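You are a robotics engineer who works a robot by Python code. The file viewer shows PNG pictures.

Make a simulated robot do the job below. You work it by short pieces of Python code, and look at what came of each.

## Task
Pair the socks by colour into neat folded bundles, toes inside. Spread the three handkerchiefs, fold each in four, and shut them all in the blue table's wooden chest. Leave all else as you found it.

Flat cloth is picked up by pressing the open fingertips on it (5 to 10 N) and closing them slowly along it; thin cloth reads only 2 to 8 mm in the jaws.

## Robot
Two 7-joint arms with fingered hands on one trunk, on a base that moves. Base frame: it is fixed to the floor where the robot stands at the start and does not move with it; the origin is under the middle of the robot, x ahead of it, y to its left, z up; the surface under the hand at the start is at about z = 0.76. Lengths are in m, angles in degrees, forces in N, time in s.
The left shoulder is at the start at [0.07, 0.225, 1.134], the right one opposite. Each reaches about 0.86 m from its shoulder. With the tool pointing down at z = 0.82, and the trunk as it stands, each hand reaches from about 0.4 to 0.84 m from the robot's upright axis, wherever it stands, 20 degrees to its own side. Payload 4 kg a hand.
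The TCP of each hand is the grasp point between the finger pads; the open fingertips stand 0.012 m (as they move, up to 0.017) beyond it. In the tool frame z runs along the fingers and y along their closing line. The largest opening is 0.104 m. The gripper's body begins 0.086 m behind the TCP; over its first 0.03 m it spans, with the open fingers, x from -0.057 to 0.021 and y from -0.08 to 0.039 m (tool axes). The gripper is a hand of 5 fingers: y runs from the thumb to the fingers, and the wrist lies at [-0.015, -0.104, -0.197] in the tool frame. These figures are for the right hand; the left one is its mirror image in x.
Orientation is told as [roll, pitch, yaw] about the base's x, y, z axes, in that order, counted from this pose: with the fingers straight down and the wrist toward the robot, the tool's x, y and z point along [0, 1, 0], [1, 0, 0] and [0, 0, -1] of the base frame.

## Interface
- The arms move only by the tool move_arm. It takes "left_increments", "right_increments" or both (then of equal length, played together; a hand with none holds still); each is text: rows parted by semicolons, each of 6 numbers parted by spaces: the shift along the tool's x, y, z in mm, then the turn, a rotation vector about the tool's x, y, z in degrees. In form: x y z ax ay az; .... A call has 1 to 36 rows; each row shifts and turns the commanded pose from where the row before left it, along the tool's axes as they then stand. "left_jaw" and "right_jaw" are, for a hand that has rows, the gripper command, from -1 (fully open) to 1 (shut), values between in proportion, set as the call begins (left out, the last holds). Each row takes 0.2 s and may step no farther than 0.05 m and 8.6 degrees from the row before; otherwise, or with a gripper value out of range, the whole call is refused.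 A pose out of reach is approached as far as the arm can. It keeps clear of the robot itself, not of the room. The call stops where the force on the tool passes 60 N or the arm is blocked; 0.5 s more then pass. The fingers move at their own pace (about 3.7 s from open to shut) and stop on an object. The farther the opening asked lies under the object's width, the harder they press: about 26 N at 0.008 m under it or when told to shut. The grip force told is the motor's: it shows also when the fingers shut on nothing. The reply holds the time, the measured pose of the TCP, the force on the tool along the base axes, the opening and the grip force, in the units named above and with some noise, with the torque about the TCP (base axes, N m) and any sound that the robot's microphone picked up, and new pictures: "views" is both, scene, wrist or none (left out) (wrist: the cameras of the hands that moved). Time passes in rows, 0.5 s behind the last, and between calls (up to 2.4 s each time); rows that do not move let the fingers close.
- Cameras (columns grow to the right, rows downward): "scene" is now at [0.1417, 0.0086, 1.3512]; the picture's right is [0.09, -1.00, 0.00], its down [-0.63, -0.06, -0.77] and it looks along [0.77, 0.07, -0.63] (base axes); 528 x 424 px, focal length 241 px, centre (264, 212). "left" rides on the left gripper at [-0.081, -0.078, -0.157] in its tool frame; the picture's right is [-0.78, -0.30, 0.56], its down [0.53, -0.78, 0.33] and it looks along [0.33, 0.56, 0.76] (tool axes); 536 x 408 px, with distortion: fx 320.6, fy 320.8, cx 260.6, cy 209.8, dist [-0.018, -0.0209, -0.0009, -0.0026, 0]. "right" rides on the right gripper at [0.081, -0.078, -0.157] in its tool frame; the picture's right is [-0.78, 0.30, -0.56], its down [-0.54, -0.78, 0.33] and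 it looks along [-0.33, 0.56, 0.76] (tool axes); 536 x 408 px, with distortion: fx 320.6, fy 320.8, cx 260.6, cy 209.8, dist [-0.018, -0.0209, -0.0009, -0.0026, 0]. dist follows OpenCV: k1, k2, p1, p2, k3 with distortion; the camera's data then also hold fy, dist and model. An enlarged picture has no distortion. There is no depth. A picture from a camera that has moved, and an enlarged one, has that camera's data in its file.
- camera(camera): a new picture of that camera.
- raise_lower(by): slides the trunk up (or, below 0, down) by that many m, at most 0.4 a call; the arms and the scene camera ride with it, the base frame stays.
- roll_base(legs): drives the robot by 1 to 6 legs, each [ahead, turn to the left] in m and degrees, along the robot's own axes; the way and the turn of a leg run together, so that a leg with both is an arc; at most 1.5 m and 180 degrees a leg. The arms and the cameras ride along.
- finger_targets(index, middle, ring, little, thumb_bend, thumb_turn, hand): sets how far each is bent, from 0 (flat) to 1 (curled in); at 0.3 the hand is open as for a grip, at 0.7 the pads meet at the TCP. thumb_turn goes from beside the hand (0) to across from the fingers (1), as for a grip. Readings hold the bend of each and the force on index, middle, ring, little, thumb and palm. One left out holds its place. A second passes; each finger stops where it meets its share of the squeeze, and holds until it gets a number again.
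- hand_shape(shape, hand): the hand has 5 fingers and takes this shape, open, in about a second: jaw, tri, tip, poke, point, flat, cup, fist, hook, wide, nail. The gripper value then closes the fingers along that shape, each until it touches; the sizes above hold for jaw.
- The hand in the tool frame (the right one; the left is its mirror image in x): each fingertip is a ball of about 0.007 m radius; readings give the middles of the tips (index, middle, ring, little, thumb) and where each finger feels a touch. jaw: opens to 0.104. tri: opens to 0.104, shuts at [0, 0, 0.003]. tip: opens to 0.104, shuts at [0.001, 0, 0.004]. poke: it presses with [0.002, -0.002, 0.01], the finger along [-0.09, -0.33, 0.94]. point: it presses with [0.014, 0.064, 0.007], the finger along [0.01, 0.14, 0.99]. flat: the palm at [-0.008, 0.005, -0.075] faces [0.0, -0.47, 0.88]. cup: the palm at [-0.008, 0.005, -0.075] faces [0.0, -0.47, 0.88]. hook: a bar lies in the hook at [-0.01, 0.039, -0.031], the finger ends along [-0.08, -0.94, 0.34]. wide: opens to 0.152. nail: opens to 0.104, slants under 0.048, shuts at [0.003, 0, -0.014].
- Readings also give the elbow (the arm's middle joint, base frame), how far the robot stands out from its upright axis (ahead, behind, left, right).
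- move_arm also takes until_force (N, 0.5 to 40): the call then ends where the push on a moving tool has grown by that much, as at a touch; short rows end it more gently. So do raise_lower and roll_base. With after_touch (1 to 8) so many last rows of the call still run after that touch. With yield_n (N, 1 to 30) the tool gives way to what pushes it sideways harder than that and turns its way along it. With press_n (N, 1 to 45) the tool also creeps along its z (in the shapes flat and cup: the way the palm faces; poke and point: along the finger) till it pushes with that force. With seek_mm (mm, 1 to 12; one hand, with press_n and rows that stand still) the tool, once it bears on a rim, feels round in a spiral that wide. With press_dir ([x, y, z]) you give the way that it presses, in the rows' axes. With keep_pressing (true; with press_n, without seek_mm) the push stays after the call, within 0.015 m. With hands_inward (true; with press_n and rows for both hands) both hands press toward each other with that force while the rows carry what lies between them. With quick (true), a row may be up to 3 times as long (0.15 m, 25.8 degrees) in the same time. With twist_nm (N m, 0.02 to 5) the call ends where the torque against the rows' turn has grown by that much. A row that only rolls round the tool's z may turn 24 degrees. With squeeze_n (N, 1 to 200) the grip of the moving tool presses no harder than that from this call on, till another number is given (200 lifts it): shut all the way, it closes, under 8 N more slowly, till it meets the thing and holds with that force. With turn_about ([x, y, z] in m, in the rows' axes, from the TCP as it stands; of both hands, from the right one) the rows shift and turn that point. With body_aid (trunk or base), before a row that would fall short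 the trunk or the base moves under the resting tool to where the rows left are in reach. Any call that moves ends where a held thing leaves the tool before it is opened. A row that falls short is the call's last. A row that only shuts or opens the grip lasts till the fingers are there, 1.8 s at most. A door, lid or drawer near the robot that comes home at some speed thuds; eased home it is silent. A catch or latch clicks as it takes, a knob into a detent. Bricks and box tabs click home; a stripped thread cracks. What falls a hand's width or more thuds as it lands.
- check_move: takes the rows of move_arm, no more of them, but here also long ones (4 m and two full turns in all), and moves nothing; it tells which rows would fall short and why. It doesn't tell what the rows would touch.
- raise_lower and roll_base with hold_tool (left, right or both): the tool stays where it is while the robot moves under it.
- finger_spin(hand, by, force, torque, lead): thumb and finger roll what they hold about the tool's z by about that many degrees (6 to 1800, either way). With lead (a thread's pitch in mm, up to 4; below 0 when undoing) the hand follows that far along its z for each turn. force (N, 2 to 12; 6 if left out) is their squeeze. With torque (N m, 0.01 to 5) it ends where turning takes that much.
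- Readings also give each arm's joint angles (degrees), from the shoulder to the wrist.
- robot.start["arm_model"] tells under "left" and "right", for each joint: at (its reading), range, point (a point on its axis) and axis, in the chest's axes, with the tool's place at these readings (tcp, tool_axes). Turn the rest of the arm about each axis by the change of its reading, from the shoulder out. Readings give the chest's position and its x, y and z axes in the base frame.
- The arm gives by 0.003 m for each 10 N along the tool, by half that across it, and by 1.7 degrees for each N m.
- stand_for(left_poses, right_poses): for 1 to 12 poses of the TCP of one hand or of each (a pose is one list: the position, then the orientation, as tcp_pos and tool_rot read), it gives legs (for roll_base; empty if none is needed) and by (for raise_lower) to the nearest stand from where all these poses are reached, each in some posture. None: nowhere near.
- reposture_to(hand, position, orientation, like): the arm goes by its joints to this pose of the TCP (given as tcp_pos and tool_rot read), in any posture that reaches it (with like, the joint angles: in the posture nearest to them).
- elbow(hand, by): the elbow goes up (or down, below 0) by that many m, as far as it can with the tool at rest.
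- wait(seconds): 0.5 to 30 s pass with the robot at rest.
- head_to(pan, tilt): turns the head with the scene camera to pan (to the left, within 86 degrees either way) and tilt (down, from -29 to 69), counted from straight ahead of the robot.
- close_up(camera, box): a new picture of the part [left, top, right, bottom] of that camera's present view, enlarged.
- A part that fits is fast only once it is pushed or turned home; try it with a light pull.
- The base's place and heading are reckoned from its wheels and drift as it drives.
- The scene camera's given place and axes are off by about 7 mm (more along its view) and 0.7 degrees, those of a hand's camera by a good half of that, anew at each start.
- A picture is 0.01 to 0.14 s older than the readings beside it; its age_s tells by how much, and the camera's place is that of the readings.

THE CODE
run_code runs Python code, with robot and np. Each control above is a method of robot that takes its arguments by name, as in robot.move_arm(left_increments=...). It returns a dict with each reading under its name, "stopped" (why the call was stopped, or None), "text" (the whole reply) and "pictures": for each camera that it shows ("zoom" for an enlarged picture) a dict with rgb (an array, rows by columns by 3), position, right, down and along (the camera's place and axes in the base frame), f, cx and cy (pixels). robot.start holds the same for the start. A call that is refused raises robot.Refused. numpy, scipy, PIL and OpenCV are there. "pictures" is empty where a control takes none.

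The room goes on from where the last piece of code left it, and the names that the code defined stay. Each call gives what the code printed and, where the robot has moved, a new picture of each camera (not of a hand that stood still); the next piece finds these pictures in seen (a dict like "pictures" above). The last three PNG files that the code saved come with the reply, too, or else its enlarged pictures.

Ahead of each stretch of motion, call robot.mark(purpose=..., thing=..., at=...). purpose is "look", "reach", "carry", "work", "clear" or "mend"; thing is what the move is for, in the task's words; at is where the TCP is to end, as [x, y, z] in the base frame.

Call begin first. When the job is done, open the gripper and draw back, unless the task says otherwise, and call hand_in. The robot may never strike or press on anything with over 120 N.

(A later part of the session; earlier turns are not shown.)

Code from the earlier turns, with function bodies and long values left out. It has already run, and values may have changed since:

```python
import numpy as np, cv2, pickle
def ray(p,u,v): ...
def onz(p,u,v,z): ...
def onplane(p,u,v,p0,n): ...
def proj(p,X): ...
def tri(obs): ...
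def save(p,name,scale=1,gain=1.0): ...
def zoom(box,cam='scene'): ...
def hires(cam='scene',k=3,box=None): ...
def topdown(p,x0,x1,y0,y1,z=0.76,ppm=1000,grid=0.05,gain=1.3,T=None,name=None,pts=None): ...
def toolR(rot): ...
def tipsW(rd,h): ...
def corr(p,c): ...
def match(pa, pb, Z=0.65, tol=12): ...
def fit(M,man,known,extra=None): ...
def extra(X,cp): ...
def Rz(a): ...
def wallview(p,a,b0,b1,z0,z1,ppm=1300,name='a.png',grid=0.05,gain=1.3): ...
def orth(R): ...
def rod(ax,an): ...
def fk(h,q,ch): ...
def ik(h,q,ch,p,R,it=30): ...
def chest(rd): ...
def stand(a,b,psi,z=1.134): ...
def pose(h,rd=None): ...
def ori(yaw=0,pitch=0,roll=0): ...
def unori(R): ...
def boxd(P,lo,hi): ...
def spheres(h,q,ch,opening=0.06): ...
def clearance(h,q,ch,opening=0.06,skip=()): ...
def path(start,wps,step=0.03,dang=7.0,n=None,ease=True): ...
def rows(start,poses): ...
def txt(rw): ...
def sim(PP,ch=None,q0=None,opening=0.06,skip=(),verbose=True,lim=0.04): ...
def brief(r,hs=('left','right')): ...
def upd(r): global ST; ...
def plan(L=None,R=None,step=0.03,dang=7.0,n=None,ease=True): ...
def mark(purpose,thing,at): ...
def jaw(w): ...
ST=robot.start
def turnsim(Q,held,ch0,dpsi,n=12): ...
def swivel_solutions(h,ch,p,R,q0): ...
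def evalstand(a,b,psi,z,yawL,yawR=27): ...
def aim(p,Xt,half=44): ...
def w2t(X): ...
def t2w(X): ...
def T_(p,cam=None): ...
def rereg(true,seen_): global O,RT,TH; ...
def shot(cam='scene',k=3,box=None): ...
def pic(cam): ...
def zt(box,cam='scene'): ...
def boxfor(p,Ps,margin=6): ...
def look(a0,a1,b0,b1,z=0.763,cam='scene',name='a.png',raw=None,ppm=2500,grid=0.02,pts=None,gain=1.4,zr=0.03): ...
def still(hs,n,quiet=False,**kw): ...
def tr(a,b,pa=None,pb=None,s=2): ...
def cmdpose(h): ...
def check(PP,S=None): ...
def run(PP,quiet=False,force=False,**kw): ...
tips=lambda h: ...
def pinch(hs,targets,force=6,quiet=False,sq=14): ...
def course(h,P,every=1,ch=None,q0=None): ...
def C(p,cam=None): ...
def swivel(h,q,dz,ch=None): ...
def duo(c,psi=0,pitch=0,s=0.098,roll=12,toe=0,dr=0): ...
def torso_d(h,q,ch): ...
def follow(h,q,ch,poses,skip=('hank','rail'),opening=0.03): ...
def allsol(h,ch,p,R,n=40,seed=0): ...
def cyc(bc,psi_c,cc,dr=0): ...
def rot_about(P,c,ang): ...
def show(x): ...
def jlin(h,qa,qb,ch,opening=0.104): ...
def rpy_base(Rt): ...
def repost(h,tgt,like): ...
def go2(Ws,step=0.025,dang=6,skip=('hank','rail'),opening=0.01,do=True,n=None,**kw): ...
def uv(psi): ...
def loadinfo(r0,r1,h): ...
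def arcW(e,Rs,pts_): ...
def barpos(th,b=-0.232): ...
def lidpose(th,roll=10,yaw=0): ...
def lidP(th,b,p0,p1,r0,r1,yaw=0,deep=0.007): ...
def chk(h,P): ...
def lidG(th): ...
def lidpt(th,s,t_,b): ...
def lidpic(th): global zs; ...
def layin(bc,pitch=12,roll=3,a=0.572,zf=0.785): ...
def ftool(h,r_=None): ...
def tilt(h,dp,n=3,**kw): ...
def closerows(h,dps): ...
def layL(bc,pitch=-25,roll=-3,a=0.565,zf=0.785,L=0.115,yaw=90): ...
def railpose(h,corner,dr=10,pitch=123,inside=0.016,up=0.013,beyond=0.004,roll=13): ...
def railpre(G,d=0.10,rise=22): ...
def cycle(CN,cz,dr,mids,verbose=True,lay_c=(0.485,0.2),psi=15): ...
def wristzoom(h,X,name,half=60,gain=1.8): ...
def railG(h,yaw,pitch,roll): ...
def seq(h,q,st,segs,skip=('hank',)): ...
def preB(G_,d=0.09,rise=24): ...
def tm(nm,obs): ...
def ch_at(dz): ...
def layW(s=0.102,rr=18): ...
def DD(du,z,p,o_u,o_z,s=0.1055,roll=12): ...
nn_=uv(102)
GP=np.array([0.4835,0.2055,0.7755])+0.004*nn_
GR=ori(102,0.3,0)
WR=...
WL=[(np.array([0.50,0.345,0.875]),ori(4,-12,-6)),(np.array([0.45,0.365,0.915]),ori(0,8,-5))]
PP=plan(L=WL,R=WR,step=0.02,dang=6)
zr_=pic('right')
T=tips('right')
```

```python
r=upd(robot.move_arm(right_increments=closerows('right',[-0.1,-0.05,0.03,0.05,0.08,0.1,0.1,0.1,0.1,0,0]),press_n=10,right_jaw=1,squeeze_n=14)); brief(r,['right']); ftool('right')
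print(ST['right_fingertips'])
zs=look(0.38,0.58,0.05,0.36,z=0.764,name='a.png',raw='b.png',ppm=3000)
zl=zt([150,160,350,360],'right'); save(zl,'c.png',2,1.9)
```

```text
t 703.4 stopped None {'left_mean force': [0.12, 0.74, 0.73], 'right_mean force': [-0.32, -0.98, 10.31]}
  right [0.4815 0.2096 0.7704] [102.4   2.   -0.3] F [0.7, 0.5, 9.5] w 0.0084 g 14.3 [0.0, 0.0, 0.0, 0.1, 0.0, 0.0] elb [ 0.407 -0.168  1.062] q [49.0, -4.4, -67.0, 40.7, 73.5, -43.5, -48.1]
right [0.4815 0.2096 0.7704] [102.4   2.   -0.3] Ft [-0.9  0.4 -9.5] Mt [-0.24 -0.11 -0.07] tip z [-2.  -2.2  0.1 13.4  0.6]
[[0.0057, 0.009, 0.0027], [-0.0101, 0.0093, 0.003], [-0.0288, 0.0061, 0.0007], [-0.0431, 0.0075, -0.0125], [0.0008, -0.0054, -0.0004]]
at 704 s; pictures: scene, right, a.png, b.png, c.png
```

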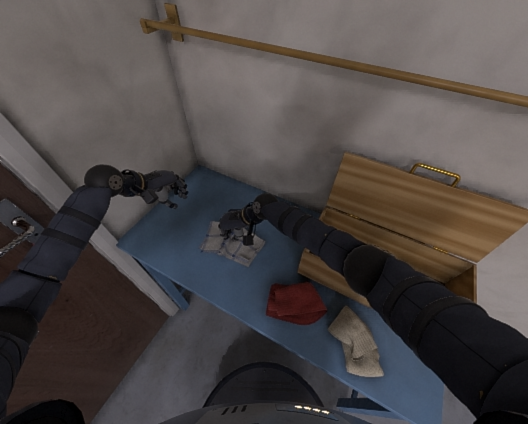

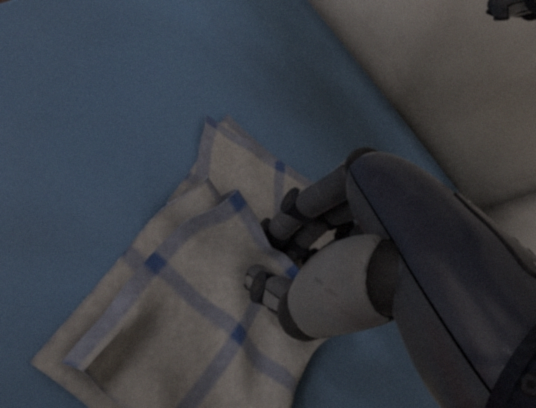

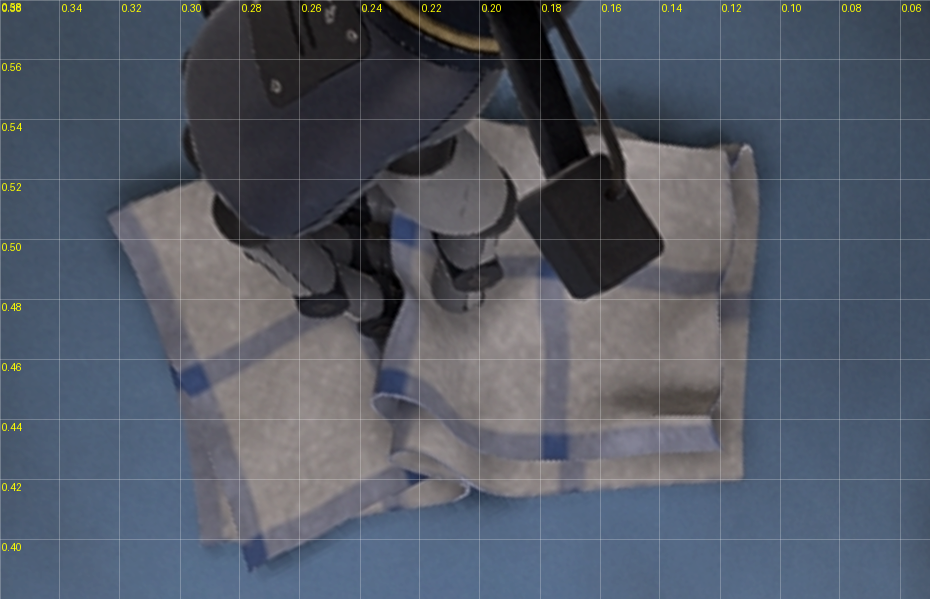

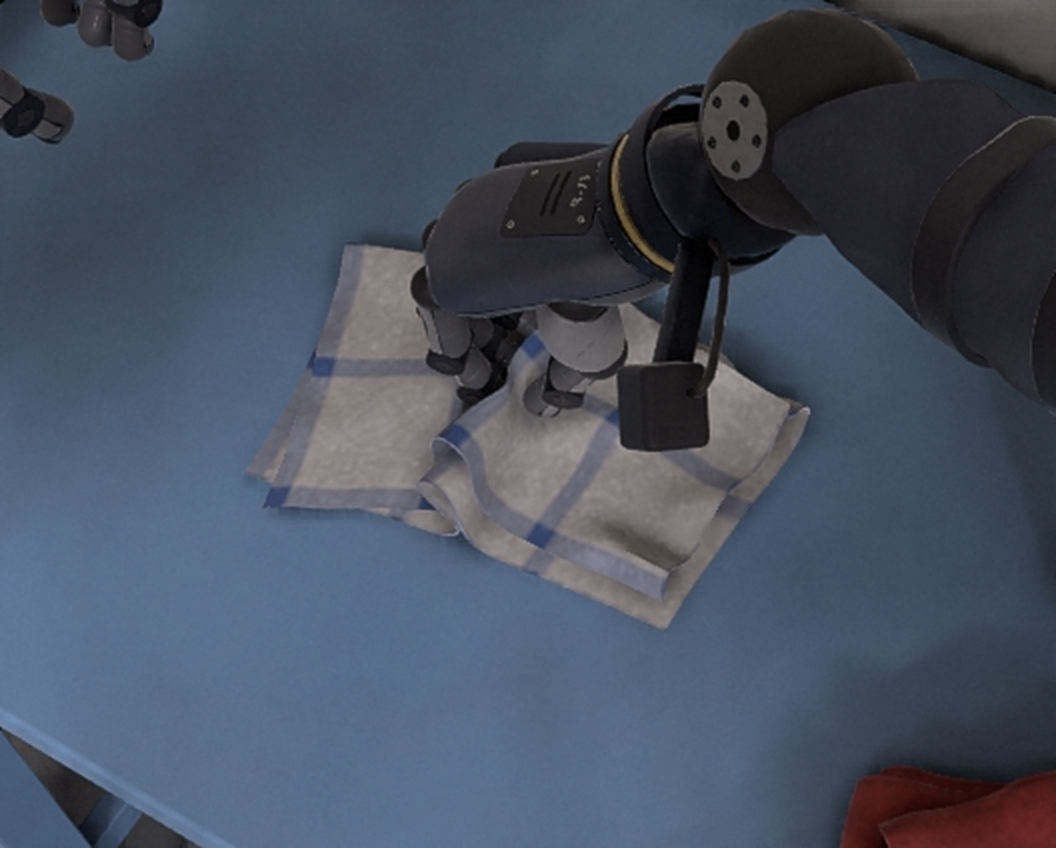

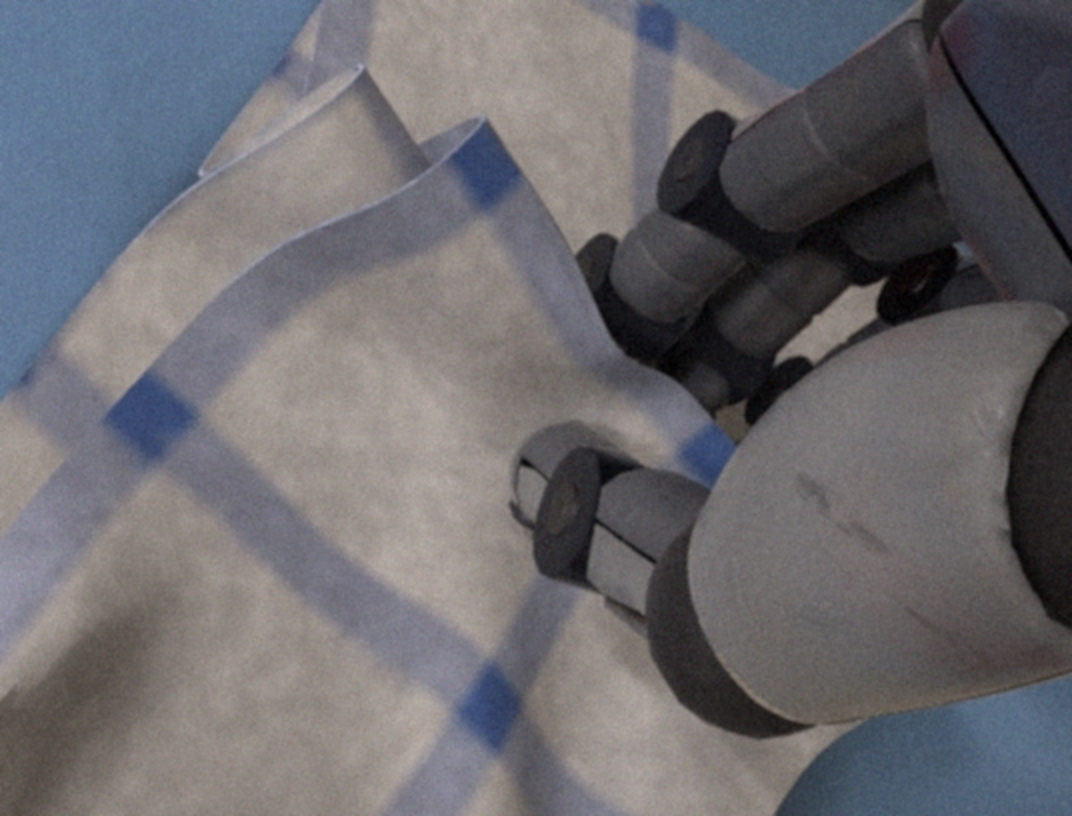

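```python
p_,R_=cmdpose('right'); print(p_)
r=run({'right':[(p_+[0,0,0.0025],R_),(p_+[0,0,0.0035],R_),(p_+[0,0,0.0035],R_)]},right_jaw=1,squeeze_n=16,quiet=True); ftool('right')
print(ST['right_fingertips'])
p_,R_=cmdpose('right')
mark('work','fold the blue handkerchief in four',[p_[0],p_[1],0.925])
P=[(np.array([p_[0],p_[1],z]),R_) for z in(0.772,0.774,0.778,0.786,0.798,0.813,0.83,0.85,0.87,0.89,0.91,0.925)]
r=run({'right':P})
print(ST['right_fingertips'])
zs=look(0.39,0.57,0.10,0.33,z=0.77,name=None,raw='b.png',zr=0.17)
zL=pic('left'); save(zL,'c.png',2,1.4)
zl=zt([80,170,380,400],'right'); save(zl,'a.png',2,1.9)
```

```text
[0.4824 0.2065 0.7634]
right [0.4823 0.2089 0.7713] [102.4   1.6  -0.2] Ft [-0.4 -0.1 -6.5] Mt [-0.18 -0.25  0.  ] tip z [-3.  -0.9  1.4 13.7  0.1]
[[0.0066, 0.0088, 0.0045], [-0.0112, 0.0081, 0.0025], [-0.0284, 0.003, 0.0001], [-0.0421, 0.0054, -0.0121], [0.0011, -0.0047, 0.0011]]
t 707.5 stopped None {}
  right [0.4821 0.2076 0.9258] [102.4   1.3  -0.1] F [-0.4, -1.2, -1.7] w 0.0008 g 16.4 [0.0, 0.0, 0.1, 0.0, 0.0, 0.0] elb [ 0.482 -0.204  1.14 ] q [65.9, 7.3, -79.0, 68.4, 77.6, -51.5, -20.6]
[[0.0047, 0.0081, 0.0057], [-0.0118, 0.0054, 0.0037], [-0.0279, 0.0016, 0.0003], [-0.0434, 0.0027, -0.0112], [-0.0017, -0.0036, 0.0011]]
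at 709 s; pictures: scene, right, b.png, c.png, a.png
```

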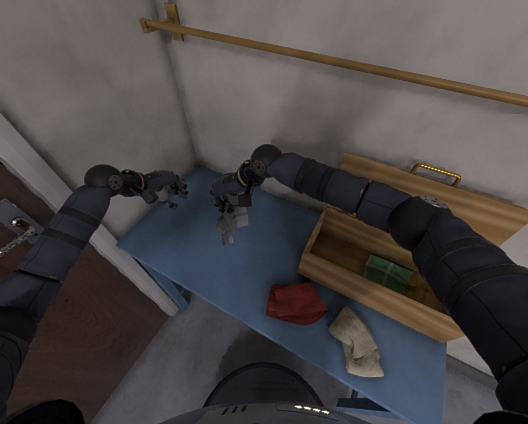

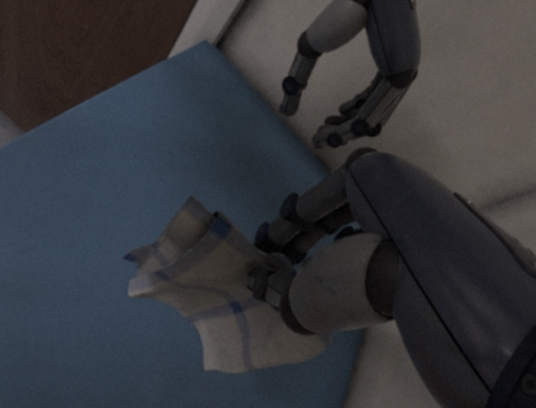

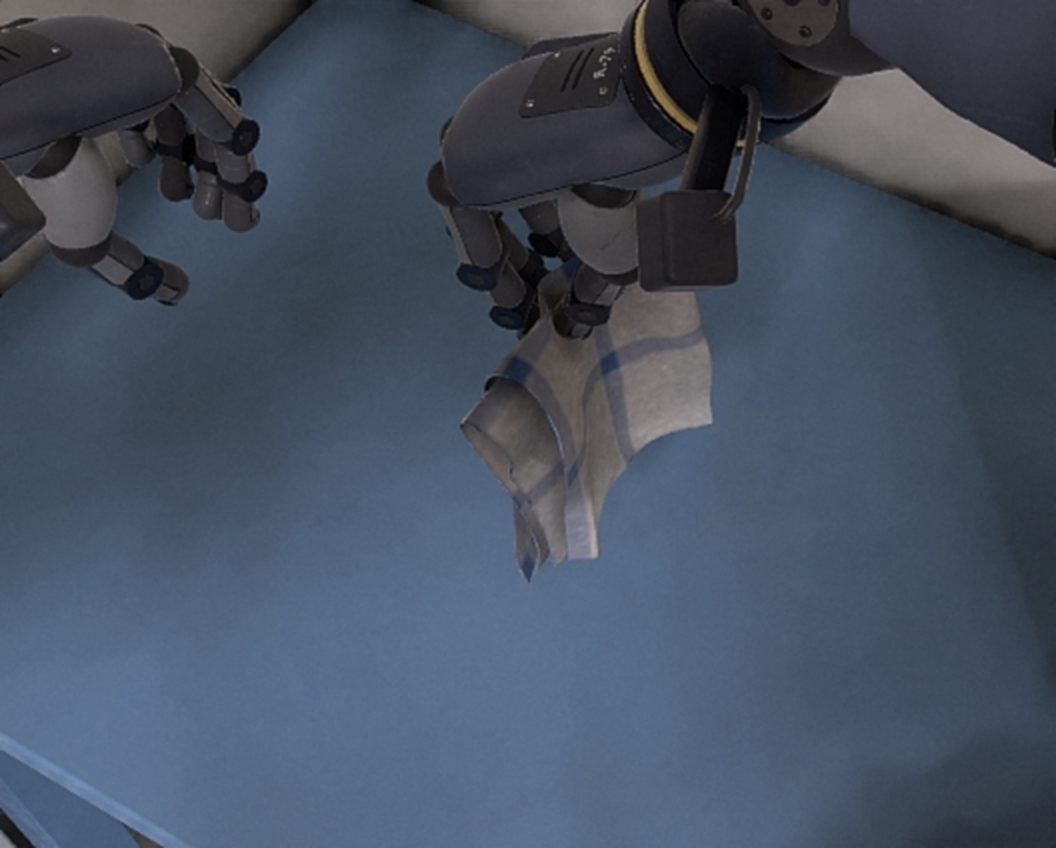

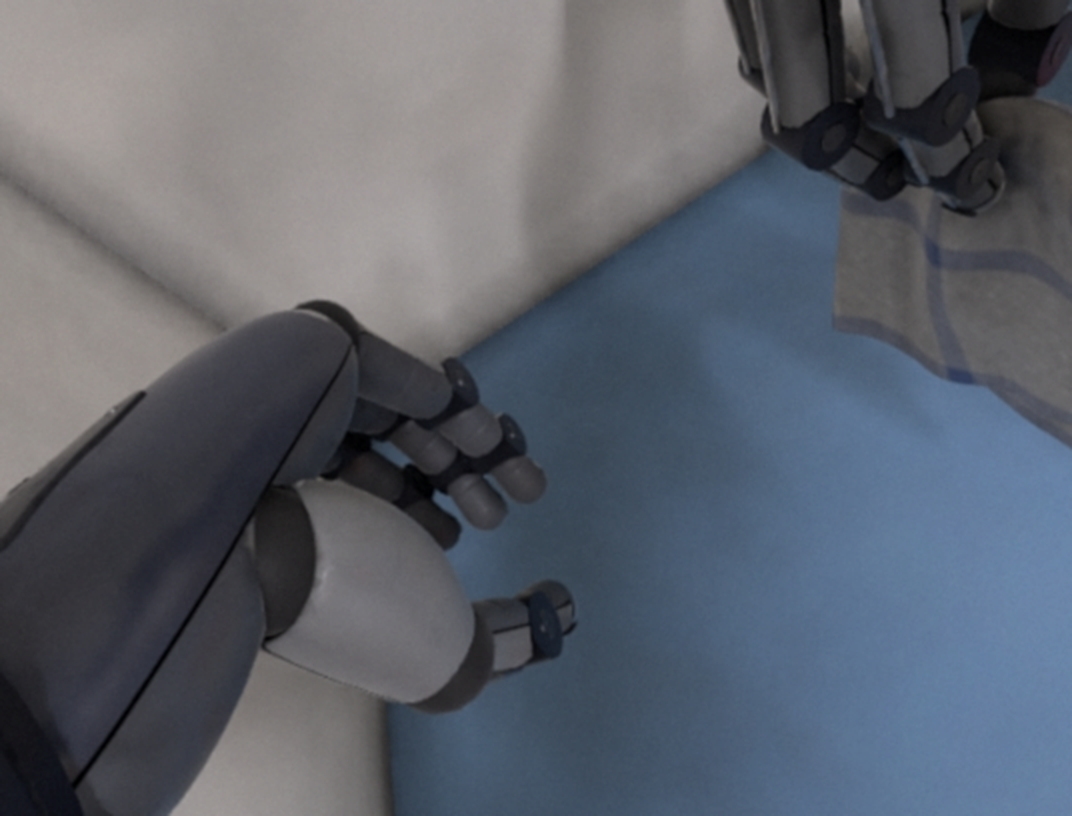

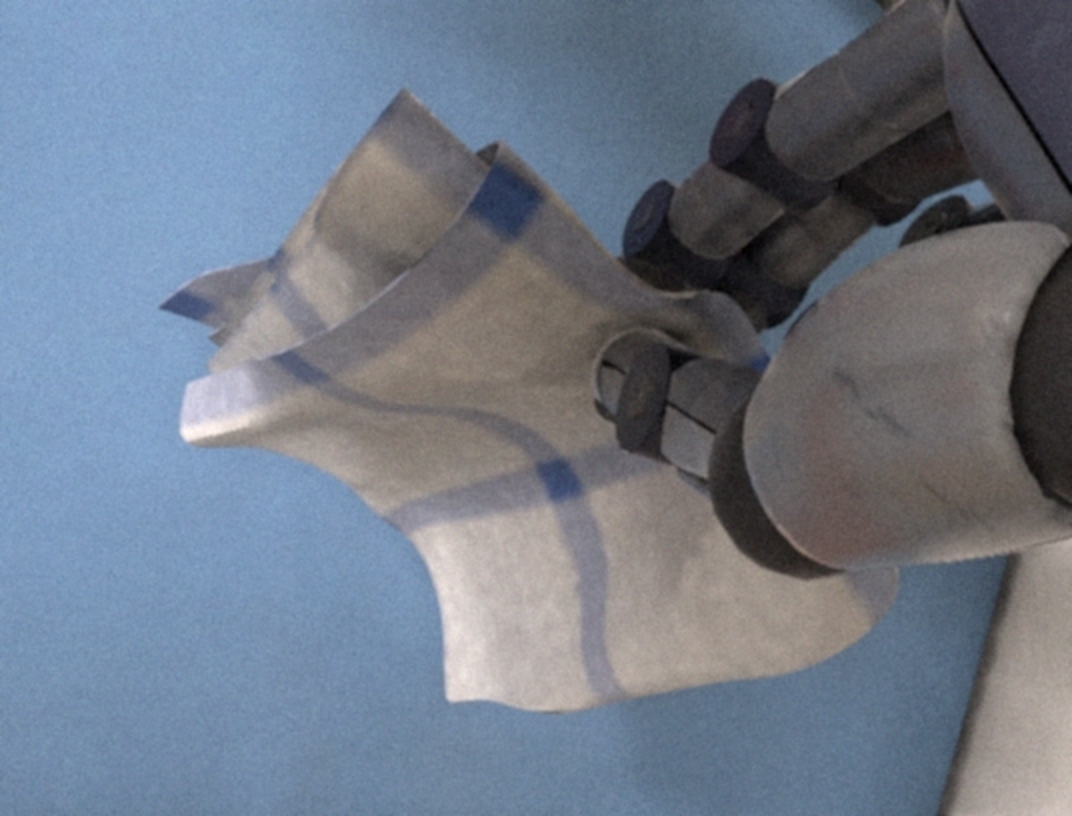

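```python
p_,R_=pose('right')
for nm,a_,b_ in[('corner',(528,580),(161,306)),('corner2',(597,556),(183,440)),('flare',(711,422),(447,699)),('apex',(461,425),(404,90))]:
    X=tr(a_,b_); print('   ',nm,((X-p_)@R_).round(3))
for d in (0,0.02,0.04):
    X=onplane(zL,834/2,328/2,p_+d*R_[:,1],R_[:,1]); print(((X-p_)@R_).round(3))
zs=look(0.48,0.66,-0.45,-0.03,z=0.775,name='a.png',raw='b.png',zr=0.05,ppm=2400,gain=1.8)
```

```text
[0.4203 0.1956 0.8259] [0.0018 0.0018]
    corner [ 0.063 -0.001  0.1  ]
[0.4427 0.1763 0.8283] [0.0016 0.0016]
    corner2 [ 0.045 -0.024  0.097]
[0.5199 0.1672 0.8355] [0.0017 0.0017]
    flare [-0.028 -0.05   0.089]
[0.4237 0.2156 0.9199] [0.0002 0.0002]
    apex [0.055 0.02  0.006]
[-0.086  0.     0.153]
[-0.053  0.02   0.105]
[-0.021  0.04   0.056]
at 709 s; pictures: a.png, b.png
```

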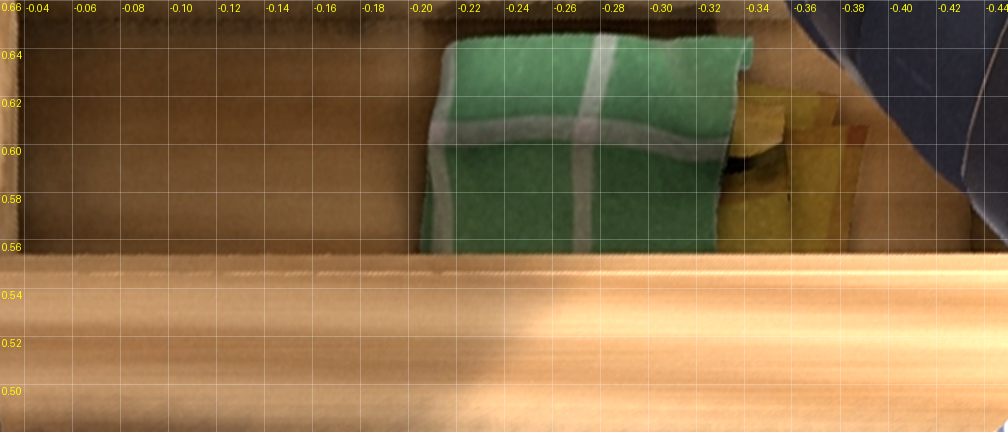

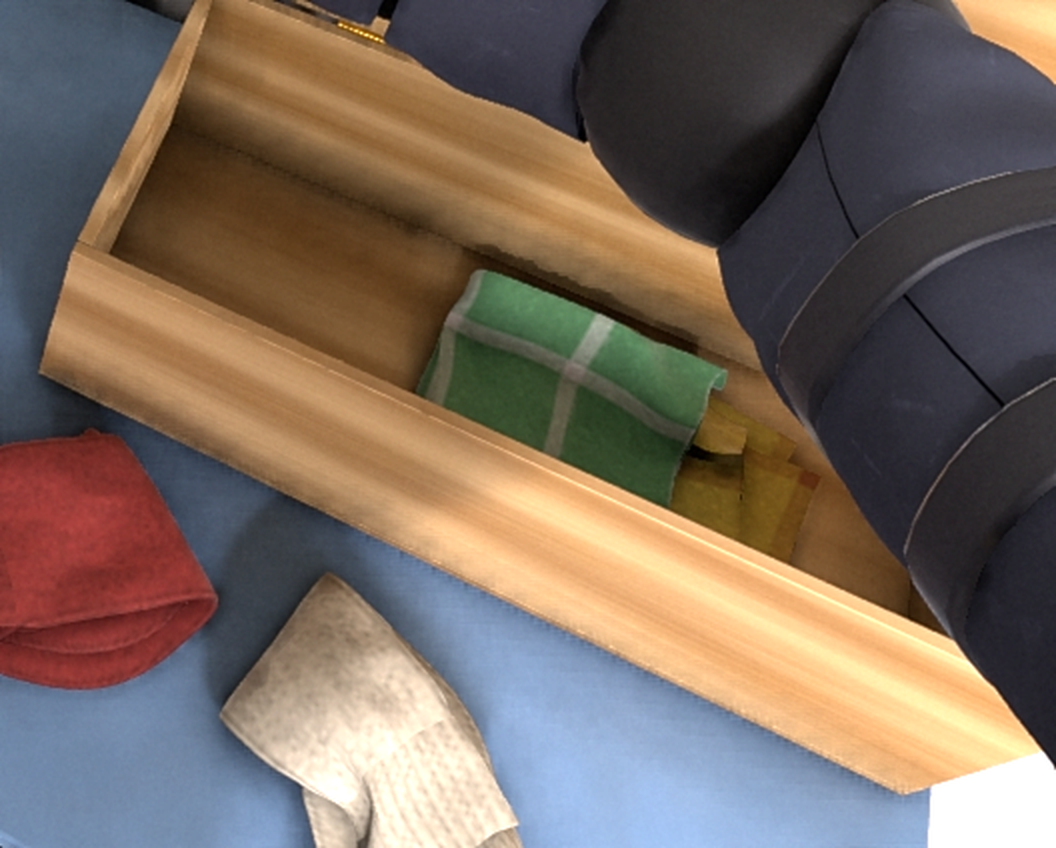

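```python
ch=chest(ST); q0=np.radians(ST['right_joint angles'])
a_=0.570
Wc=[(np.array([0.505,0.11,1.005]),ori(96,0,0)),(np.array([0.548,-0.06,1.03]),ori(91,-2,0)),(np.array([0.568,-0.20,0.99]),ori(90,-5,0)),(np.array([a_,-0.235,0.90]),ori(90,-9,0))]
P=path(pose('right'),Wc,0.03,6); x=follow('right',q0,ch,P,skip=(),opening=0.005); print(len(P),show(x)); q1=x['Q'][-1]
for b_,pt,op in[(-0.165,-30,0.005),(-0.135,-30,0.022),(-0.14,-24,0.005),(-0.125,-16,0.005),(-0.125,-22,0.005),(-0.115,-12,0.022),(-0.10,-2,0.022),(-0.10,-8,0.022),(-0.11,-16,0.022)]:
    P2=path(P[-1],[(np.array([a_,b_,0.792]),ori(90,pt,0))],0.02,5); y=follow('right',q1,ch,P2,skip=(),opening=op)
    print(b_,pt,op,y['margin'],{k:(round(float(d_),3),n_) for k,(d_,n_) in clearance('right',y['Q'][-1],ch,op).items() if d_<0.04})
```

```text
20 ({'err': 0.0, 'margin': 31, 'jm': (4, 13), 'cl': (0.028, 'rail', 'fore', 12), 'torso': 0.152}, array([ 54.,  74., -76., 107.,  91., -49., -37.]))
-0.165 -30 0.005 38 {'cback': (0.026, 'fing')}
-0.135 -30 0.022 38 {'cback': (0.026, 'fing'), 'cleft': (0.013, 'palm')}
-0.14 -24 0.005 38 {'cback': (0.026, 'fing'), 'cleft': (0.026, 'palm'), 'lid1': (0.039, 'palm')}
-0.125 -16 0.005 38 {'cback': (0.026, 'fing'), 'cleft': (0.022, 'palm'), 'lid1': (0.037, 'palm')}
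-0.125 -22 0.005 38 {'cback': (0.026, 'fing'), 'cleft': (0.013, 'palm'), 'lid1': (0.039, 'palm')}
-0.115 -12 0.022 38 {'cback': (0.026, 'fing'), 'cleft': (0.016, 'fing'), 'lid1': (0.037, 'palm')}
-0.1 -2 0.022 38 {'cfront': (0.039, 'cam'), 'cback': (0.026, 'fing'), 'cleft': (0.009, 'fing'), 'lid1': (0.036, 'palm')}
-0.1 -8 0.022 38 {'cback': (0.026, 'fing'), 'cleft': (0.004, 'fing'), 'lid1': (0.036, 'palm')}
-0.11 -16 0.022 38 {'cback': (0.026, 'fing'), 'cleft': (0.007, 'palm'), 'lid1': (0.037, 'palm')}
at 709 s; pictures: none, as the robot has not moved
```

```python
a_=0.569
Wc=[(np.array([0.505,0.115,1.0]),ori(97,0,0)),(np.array([0.548,-0.04,1.015]),ori(92,-2,0)),(np.array([0.565,-0.17,0.995]),ori(90,-5,0)),(np.array([a_,-0.245,0.95]),ori(90,-8,0)),(np.array([a_,-0.252,0.922]),ori(90,-9,0))]
PP=plan(R=Wc,step=0.03,dang=6); sim(PP,opening=0.005)
print(show(follow('right',q0,ch,PP['right'],skip=(),opening=0.005)))
print(np.round([p[0] for p in PP['right']],3))
mark('carry','blue handkerchief into the chest',[a_,-0.135,0.792])
r=run(PP)
zl=pic('right'); save(zl,'a.png',2,1.9)
zs=look(0.48,0.66,-0.36,-0.10,z=0.77,name=None,raw='b.png',zr=0.14)
```

```text
right n 19 err 0.0000 q [ 55.  77. -75. 109.  95. -51. -39.] elbow [ 0.415 -0.569  1.223] max b -0.215 {'rail': (0.037, 'fore', 11)}
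({'err': 0.0, 'margin': 32, 'jm': (4, 14), 'cl': (0.037, 'rail', 'fore', 11), 'torso': 0.152}, array([ 55.,  77., -75., 109.,  95., -51., -39.]))
[[ 0.484  0.197  0.938]
 [ 0.49   0.176  0.962]
 [ 0.495  0.153  0.981]
 [ 0.501  0.13   0.995]
 [ 0.508  0.105  1.002]
 [ 0.516  0.078  1.006]
 [ 0.525  0.049  1.01 ]
 [ 0.533  0.02   1.013]
 [ 0.541 -0.009  1.014]
 [ 0.548 -0.038  1.015]
 [ 0.553 -0.067  1.014]
 [ 0.557 -0.097  1.01 ]
 [ 0.561 -0.126  1.005]
 [ 0.564 -0.155  0.999]
 [ 0.566 -0.183  0.991]
 [ 0.568 -0.213  0.978]
 [ 0.569 -0.237  0.961]
 [ 0.569 -0.249  0.938]
 [ 0.569 -0.252  0.922]]
t 713.3 stopped None {}
  right [ 0.5669 -0.253   0.9217] [89.8 -9.1 -0.1] F [1.1, 0.1, 2.0] w 0.0008 g 15.6 [0.0, 0.0, 0.0, 0.0, 0.0, 0.0] elb [ 0.415 -0.571  1.223] q [54.4, 77.8, -74.8, 109.3, 93.9, -50.7, -38.7]
at 713 s; pictures: scene, right, a.png, b.png
```

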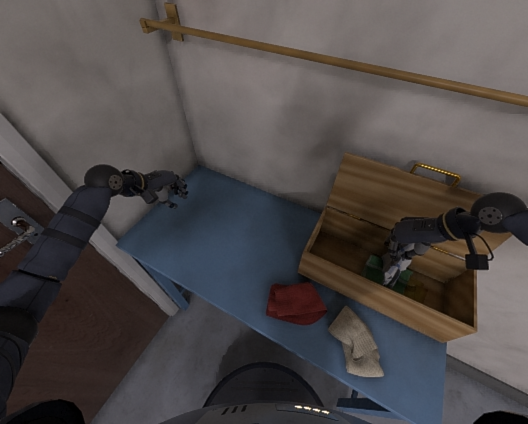

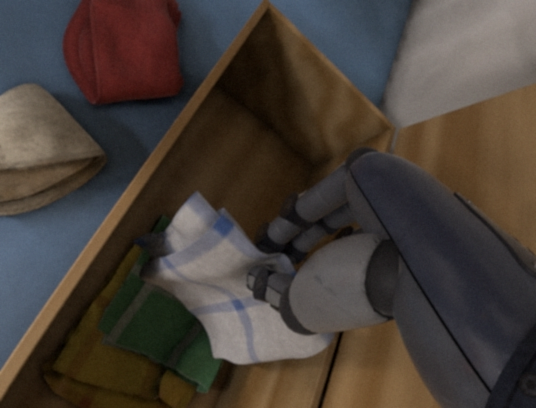

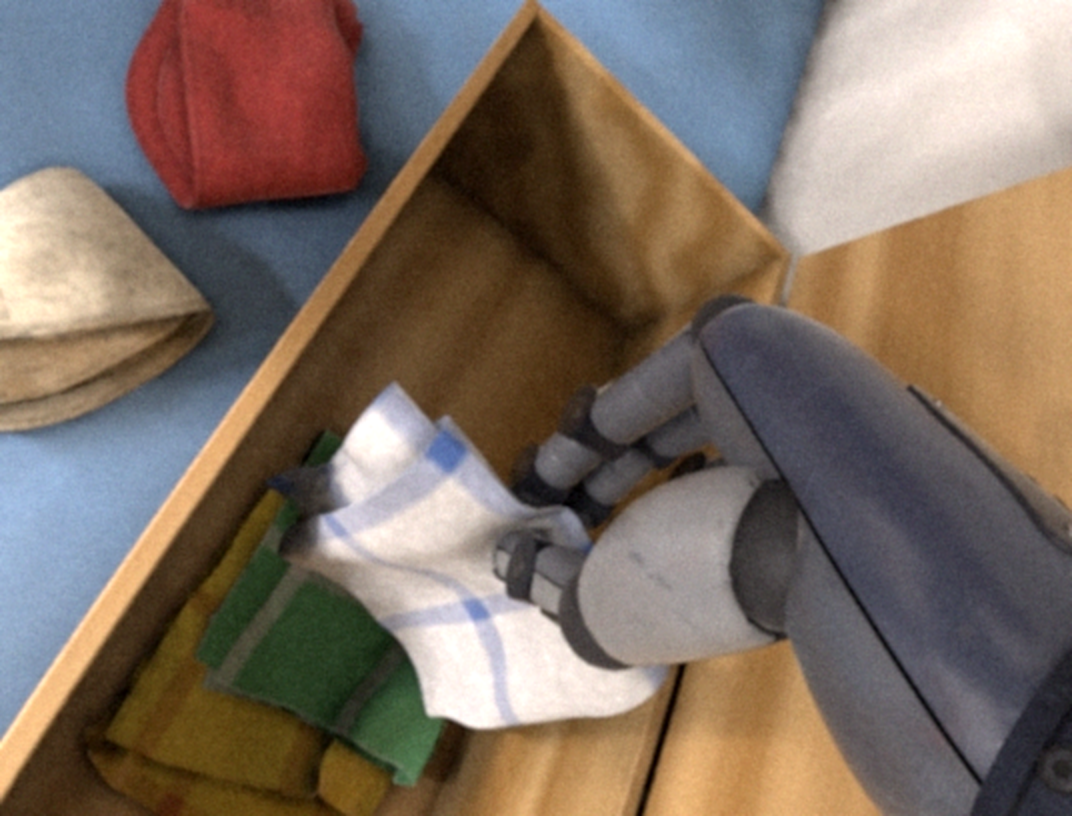

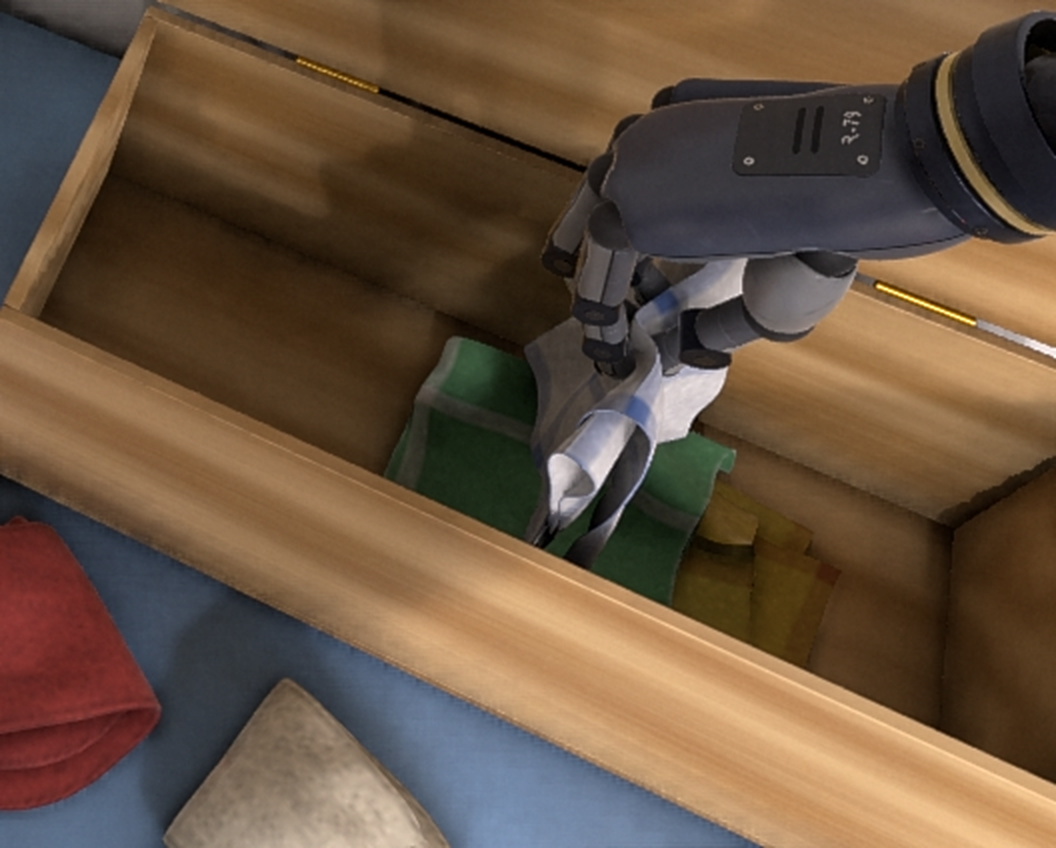

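```python
a_=0.571
W=[(np.array([a_,-0.240,0.895]),ori(90,-11,0)),(np.array([a_,-0.222,0.872]),ori(90,-13,0)),(np.array([a_,-0.18,0.831]),ori(90,-19,0)),(np.array([a_,-0.137,0.791]),ori(90,-24,0))]
PP=plan(R=W,step=0.014,dang=4)
sim(PP,opening=0.01)
r=run(PP)
zs=look(0.48,0.66,-0.34,-0.06,z=0.77,name=None,raw='b.png',zr=0.10)
zl=pic('right'); save(zl,'a.png',2,1.9)
```

```text
right n 14 err 0.0001 q [ 54.  45. -84.  87.  70. -58. -19.] elbow [ 0.482 -0.422  1.127] max b -0.422 {'cback': (0.025, 'fing', 6), 'cleft': (0.023, 'palm', 13), 'lid1': (0.034, 'fing', 2)}
t 716.5 stopped None {}
  right [ 0.5712 -0.1365  0.7902] [ 89.8 -23.8  -0.1] F [0.6, -2.0, 2.1] w 0.0008 g 16.3 [0.0, 0.0, 0.1, 0.0, 0.0, 0.0] elb [ 0.483 -0.423  1.128] q [54.6, 44.7, -84.4, 87.1, 69.6, -57.1, -19.1]
at 717 s; pictures: scene, right, b.png, a.png
```

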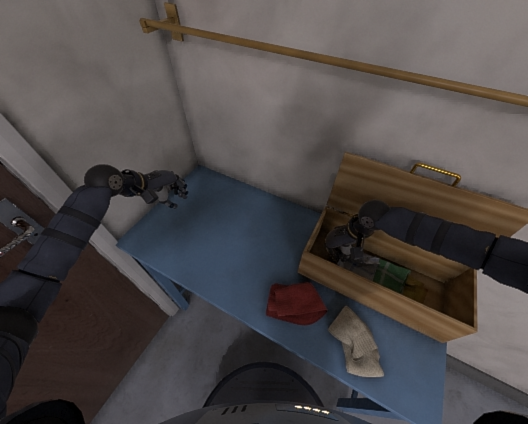

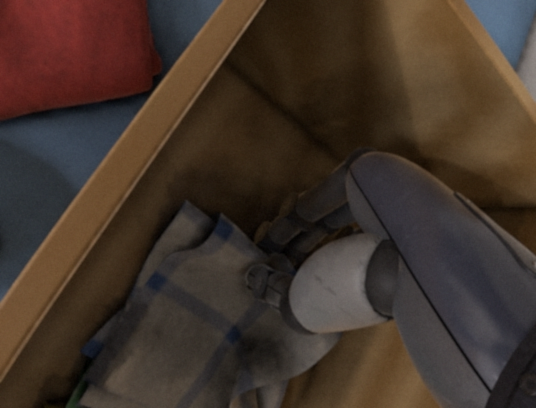

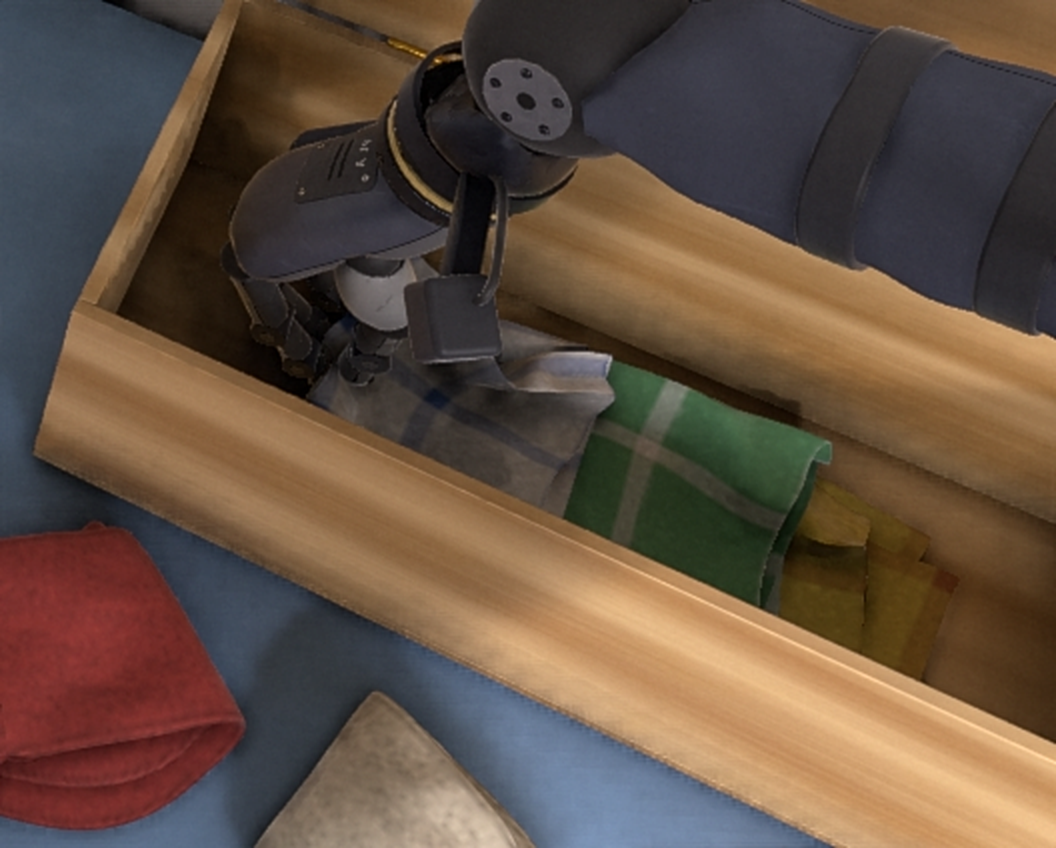

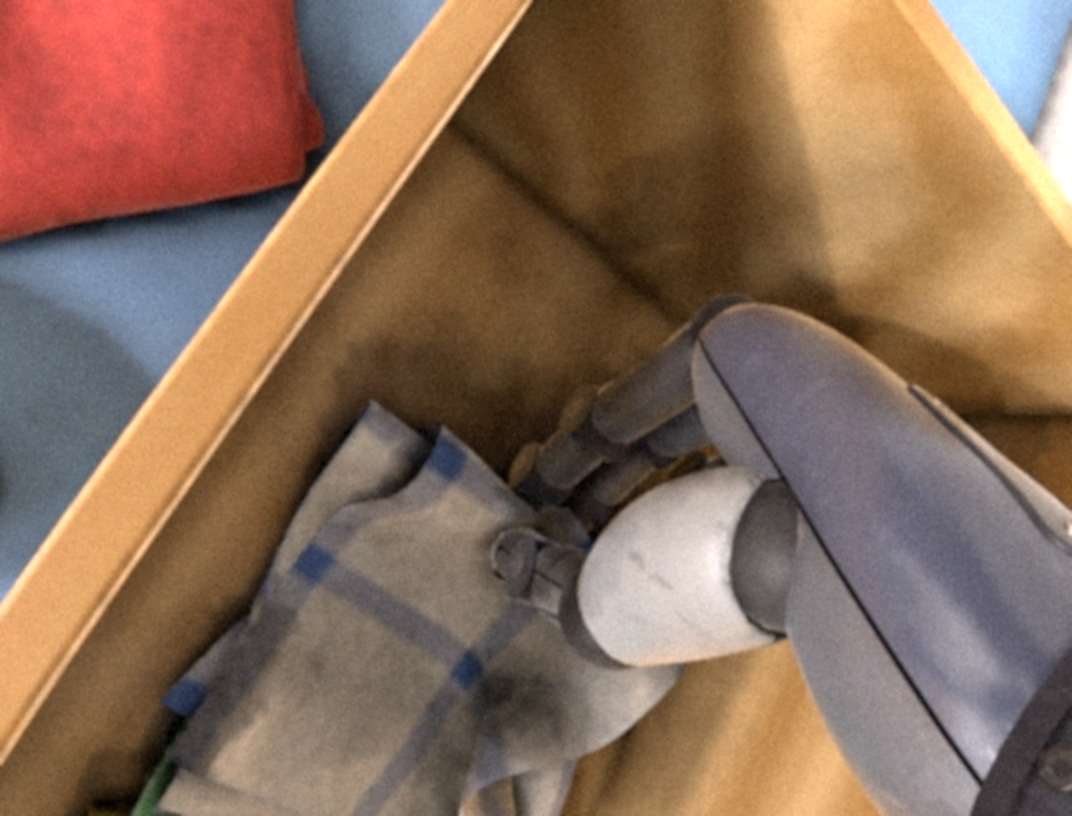

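```python
zs=look(0.55,0.65,-0.27,-0.12,z=0.78,name=None,raw='b.png',zr=0.04,gain=2.2)
zl=zt([200,280,370,407],'right'); save(zl,'a.png',2,2.2)
```

```text
at 717 s; pictures: b.png, a.png
```

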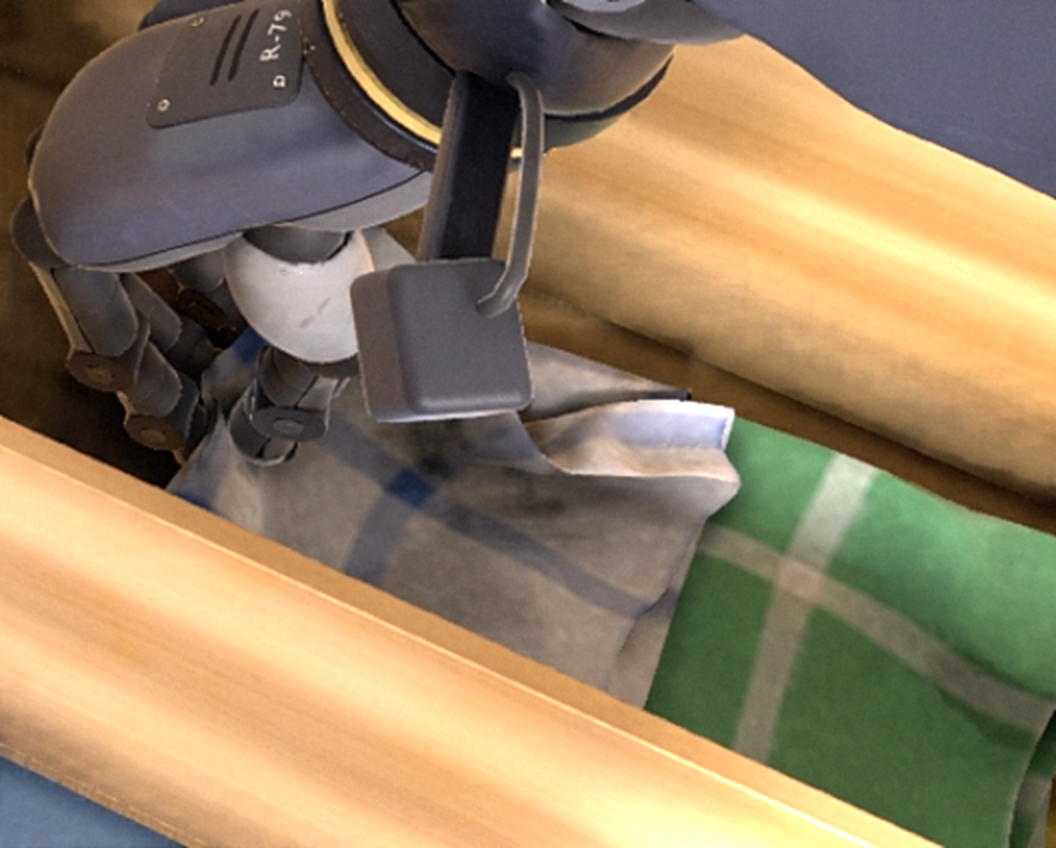

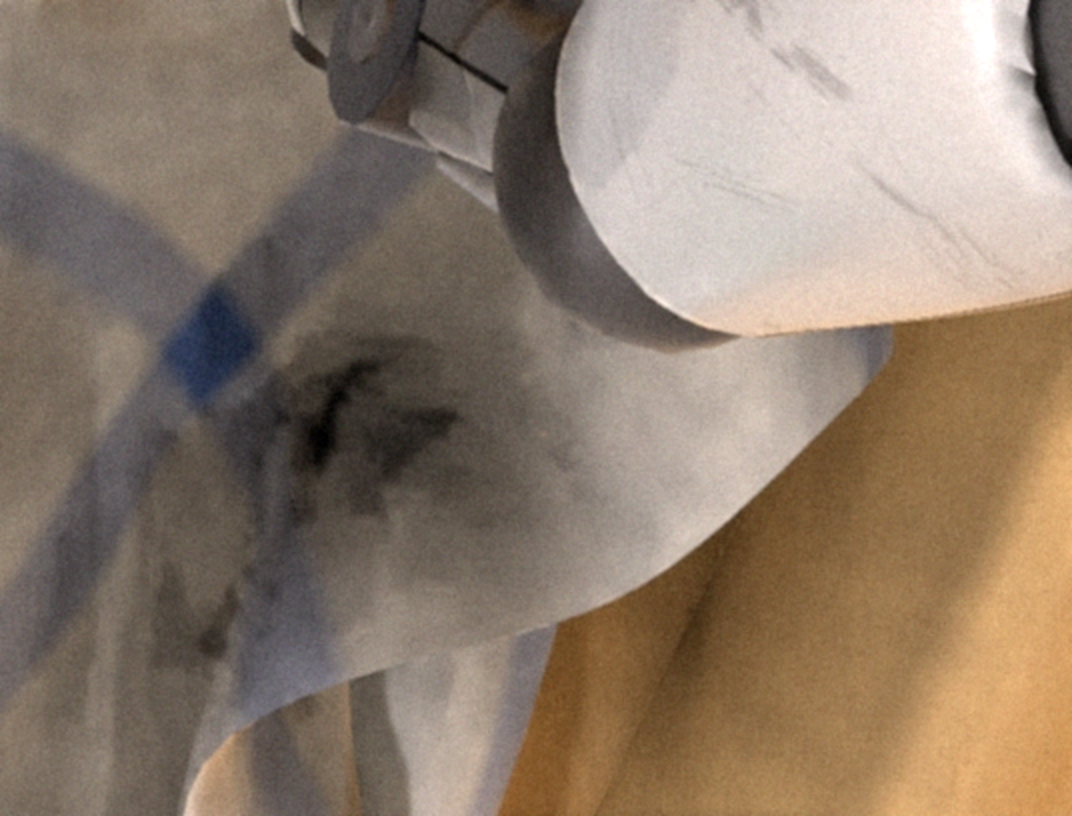

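```python
p_,R_=cmdpose('right')
P=[(p_+np.array(d),ori(90,pt,0)) for d,pt in(([0,0,0.0],-24),([0,0.001,0.0],-24),([0,0.004,0.0],-23),([0.001,0.010,0.0],-20),([0.003,0.017,-0.001],-16),([0.004,0.024,-0.001],-11),([0.004,0.028,0.004],-8),([0.004,0.030,0.015],-6))]
P+=path(P[-1],[(np.array([a_,-0.108,0.85]),ori(87,-4,0)),(np.array([a_-0.015,-0.115,0.935]),ori(72,0,0))],0.028,6)
sim({'right':P},opening=0.022)
mark('clear','blue handkerchief in the chest',P[-1][0])
r=run({'right':P},right_jaw=jaw(0.022),squeeze_n=10)
zs=look(0.48,0.66,-0.40,-0.06,z=0.78,name='c.png',raw='b.png',zr=0.06,ppm=3000,gain=1.7)
zl=pic('right'); save(zl,'a.png',2,1.9)
```

```text
right n 14 err 0.0001 q [ 54.  63. -73. 115.  65. -46.   8.] elbow [ 0.454 -0.515  1.178] max b -0.421 {'cback': (0.021, 'fing', 5), 'cleft': (0.013, 'fing', 7), 'lid1': (0.03, 'palm', 7)}
t 719.9 stopped None {}
  right [ 0.5572 -0.1149  0.9347] [72.1 -0.1 -0.1] F [-0.4, -0.7, -0.8] w 0.0236 g 0.1 [0.0, 0.0, 0.0, 0.0, 0.0, 0.0] elb [ 0.454 -0.514  1.177] q [53.4, 63.3, -72.1, 114.8, 64.8, -46.3, 7.2]
at 720 s; pictures: scene, right, c.png, b.png, a.png
```

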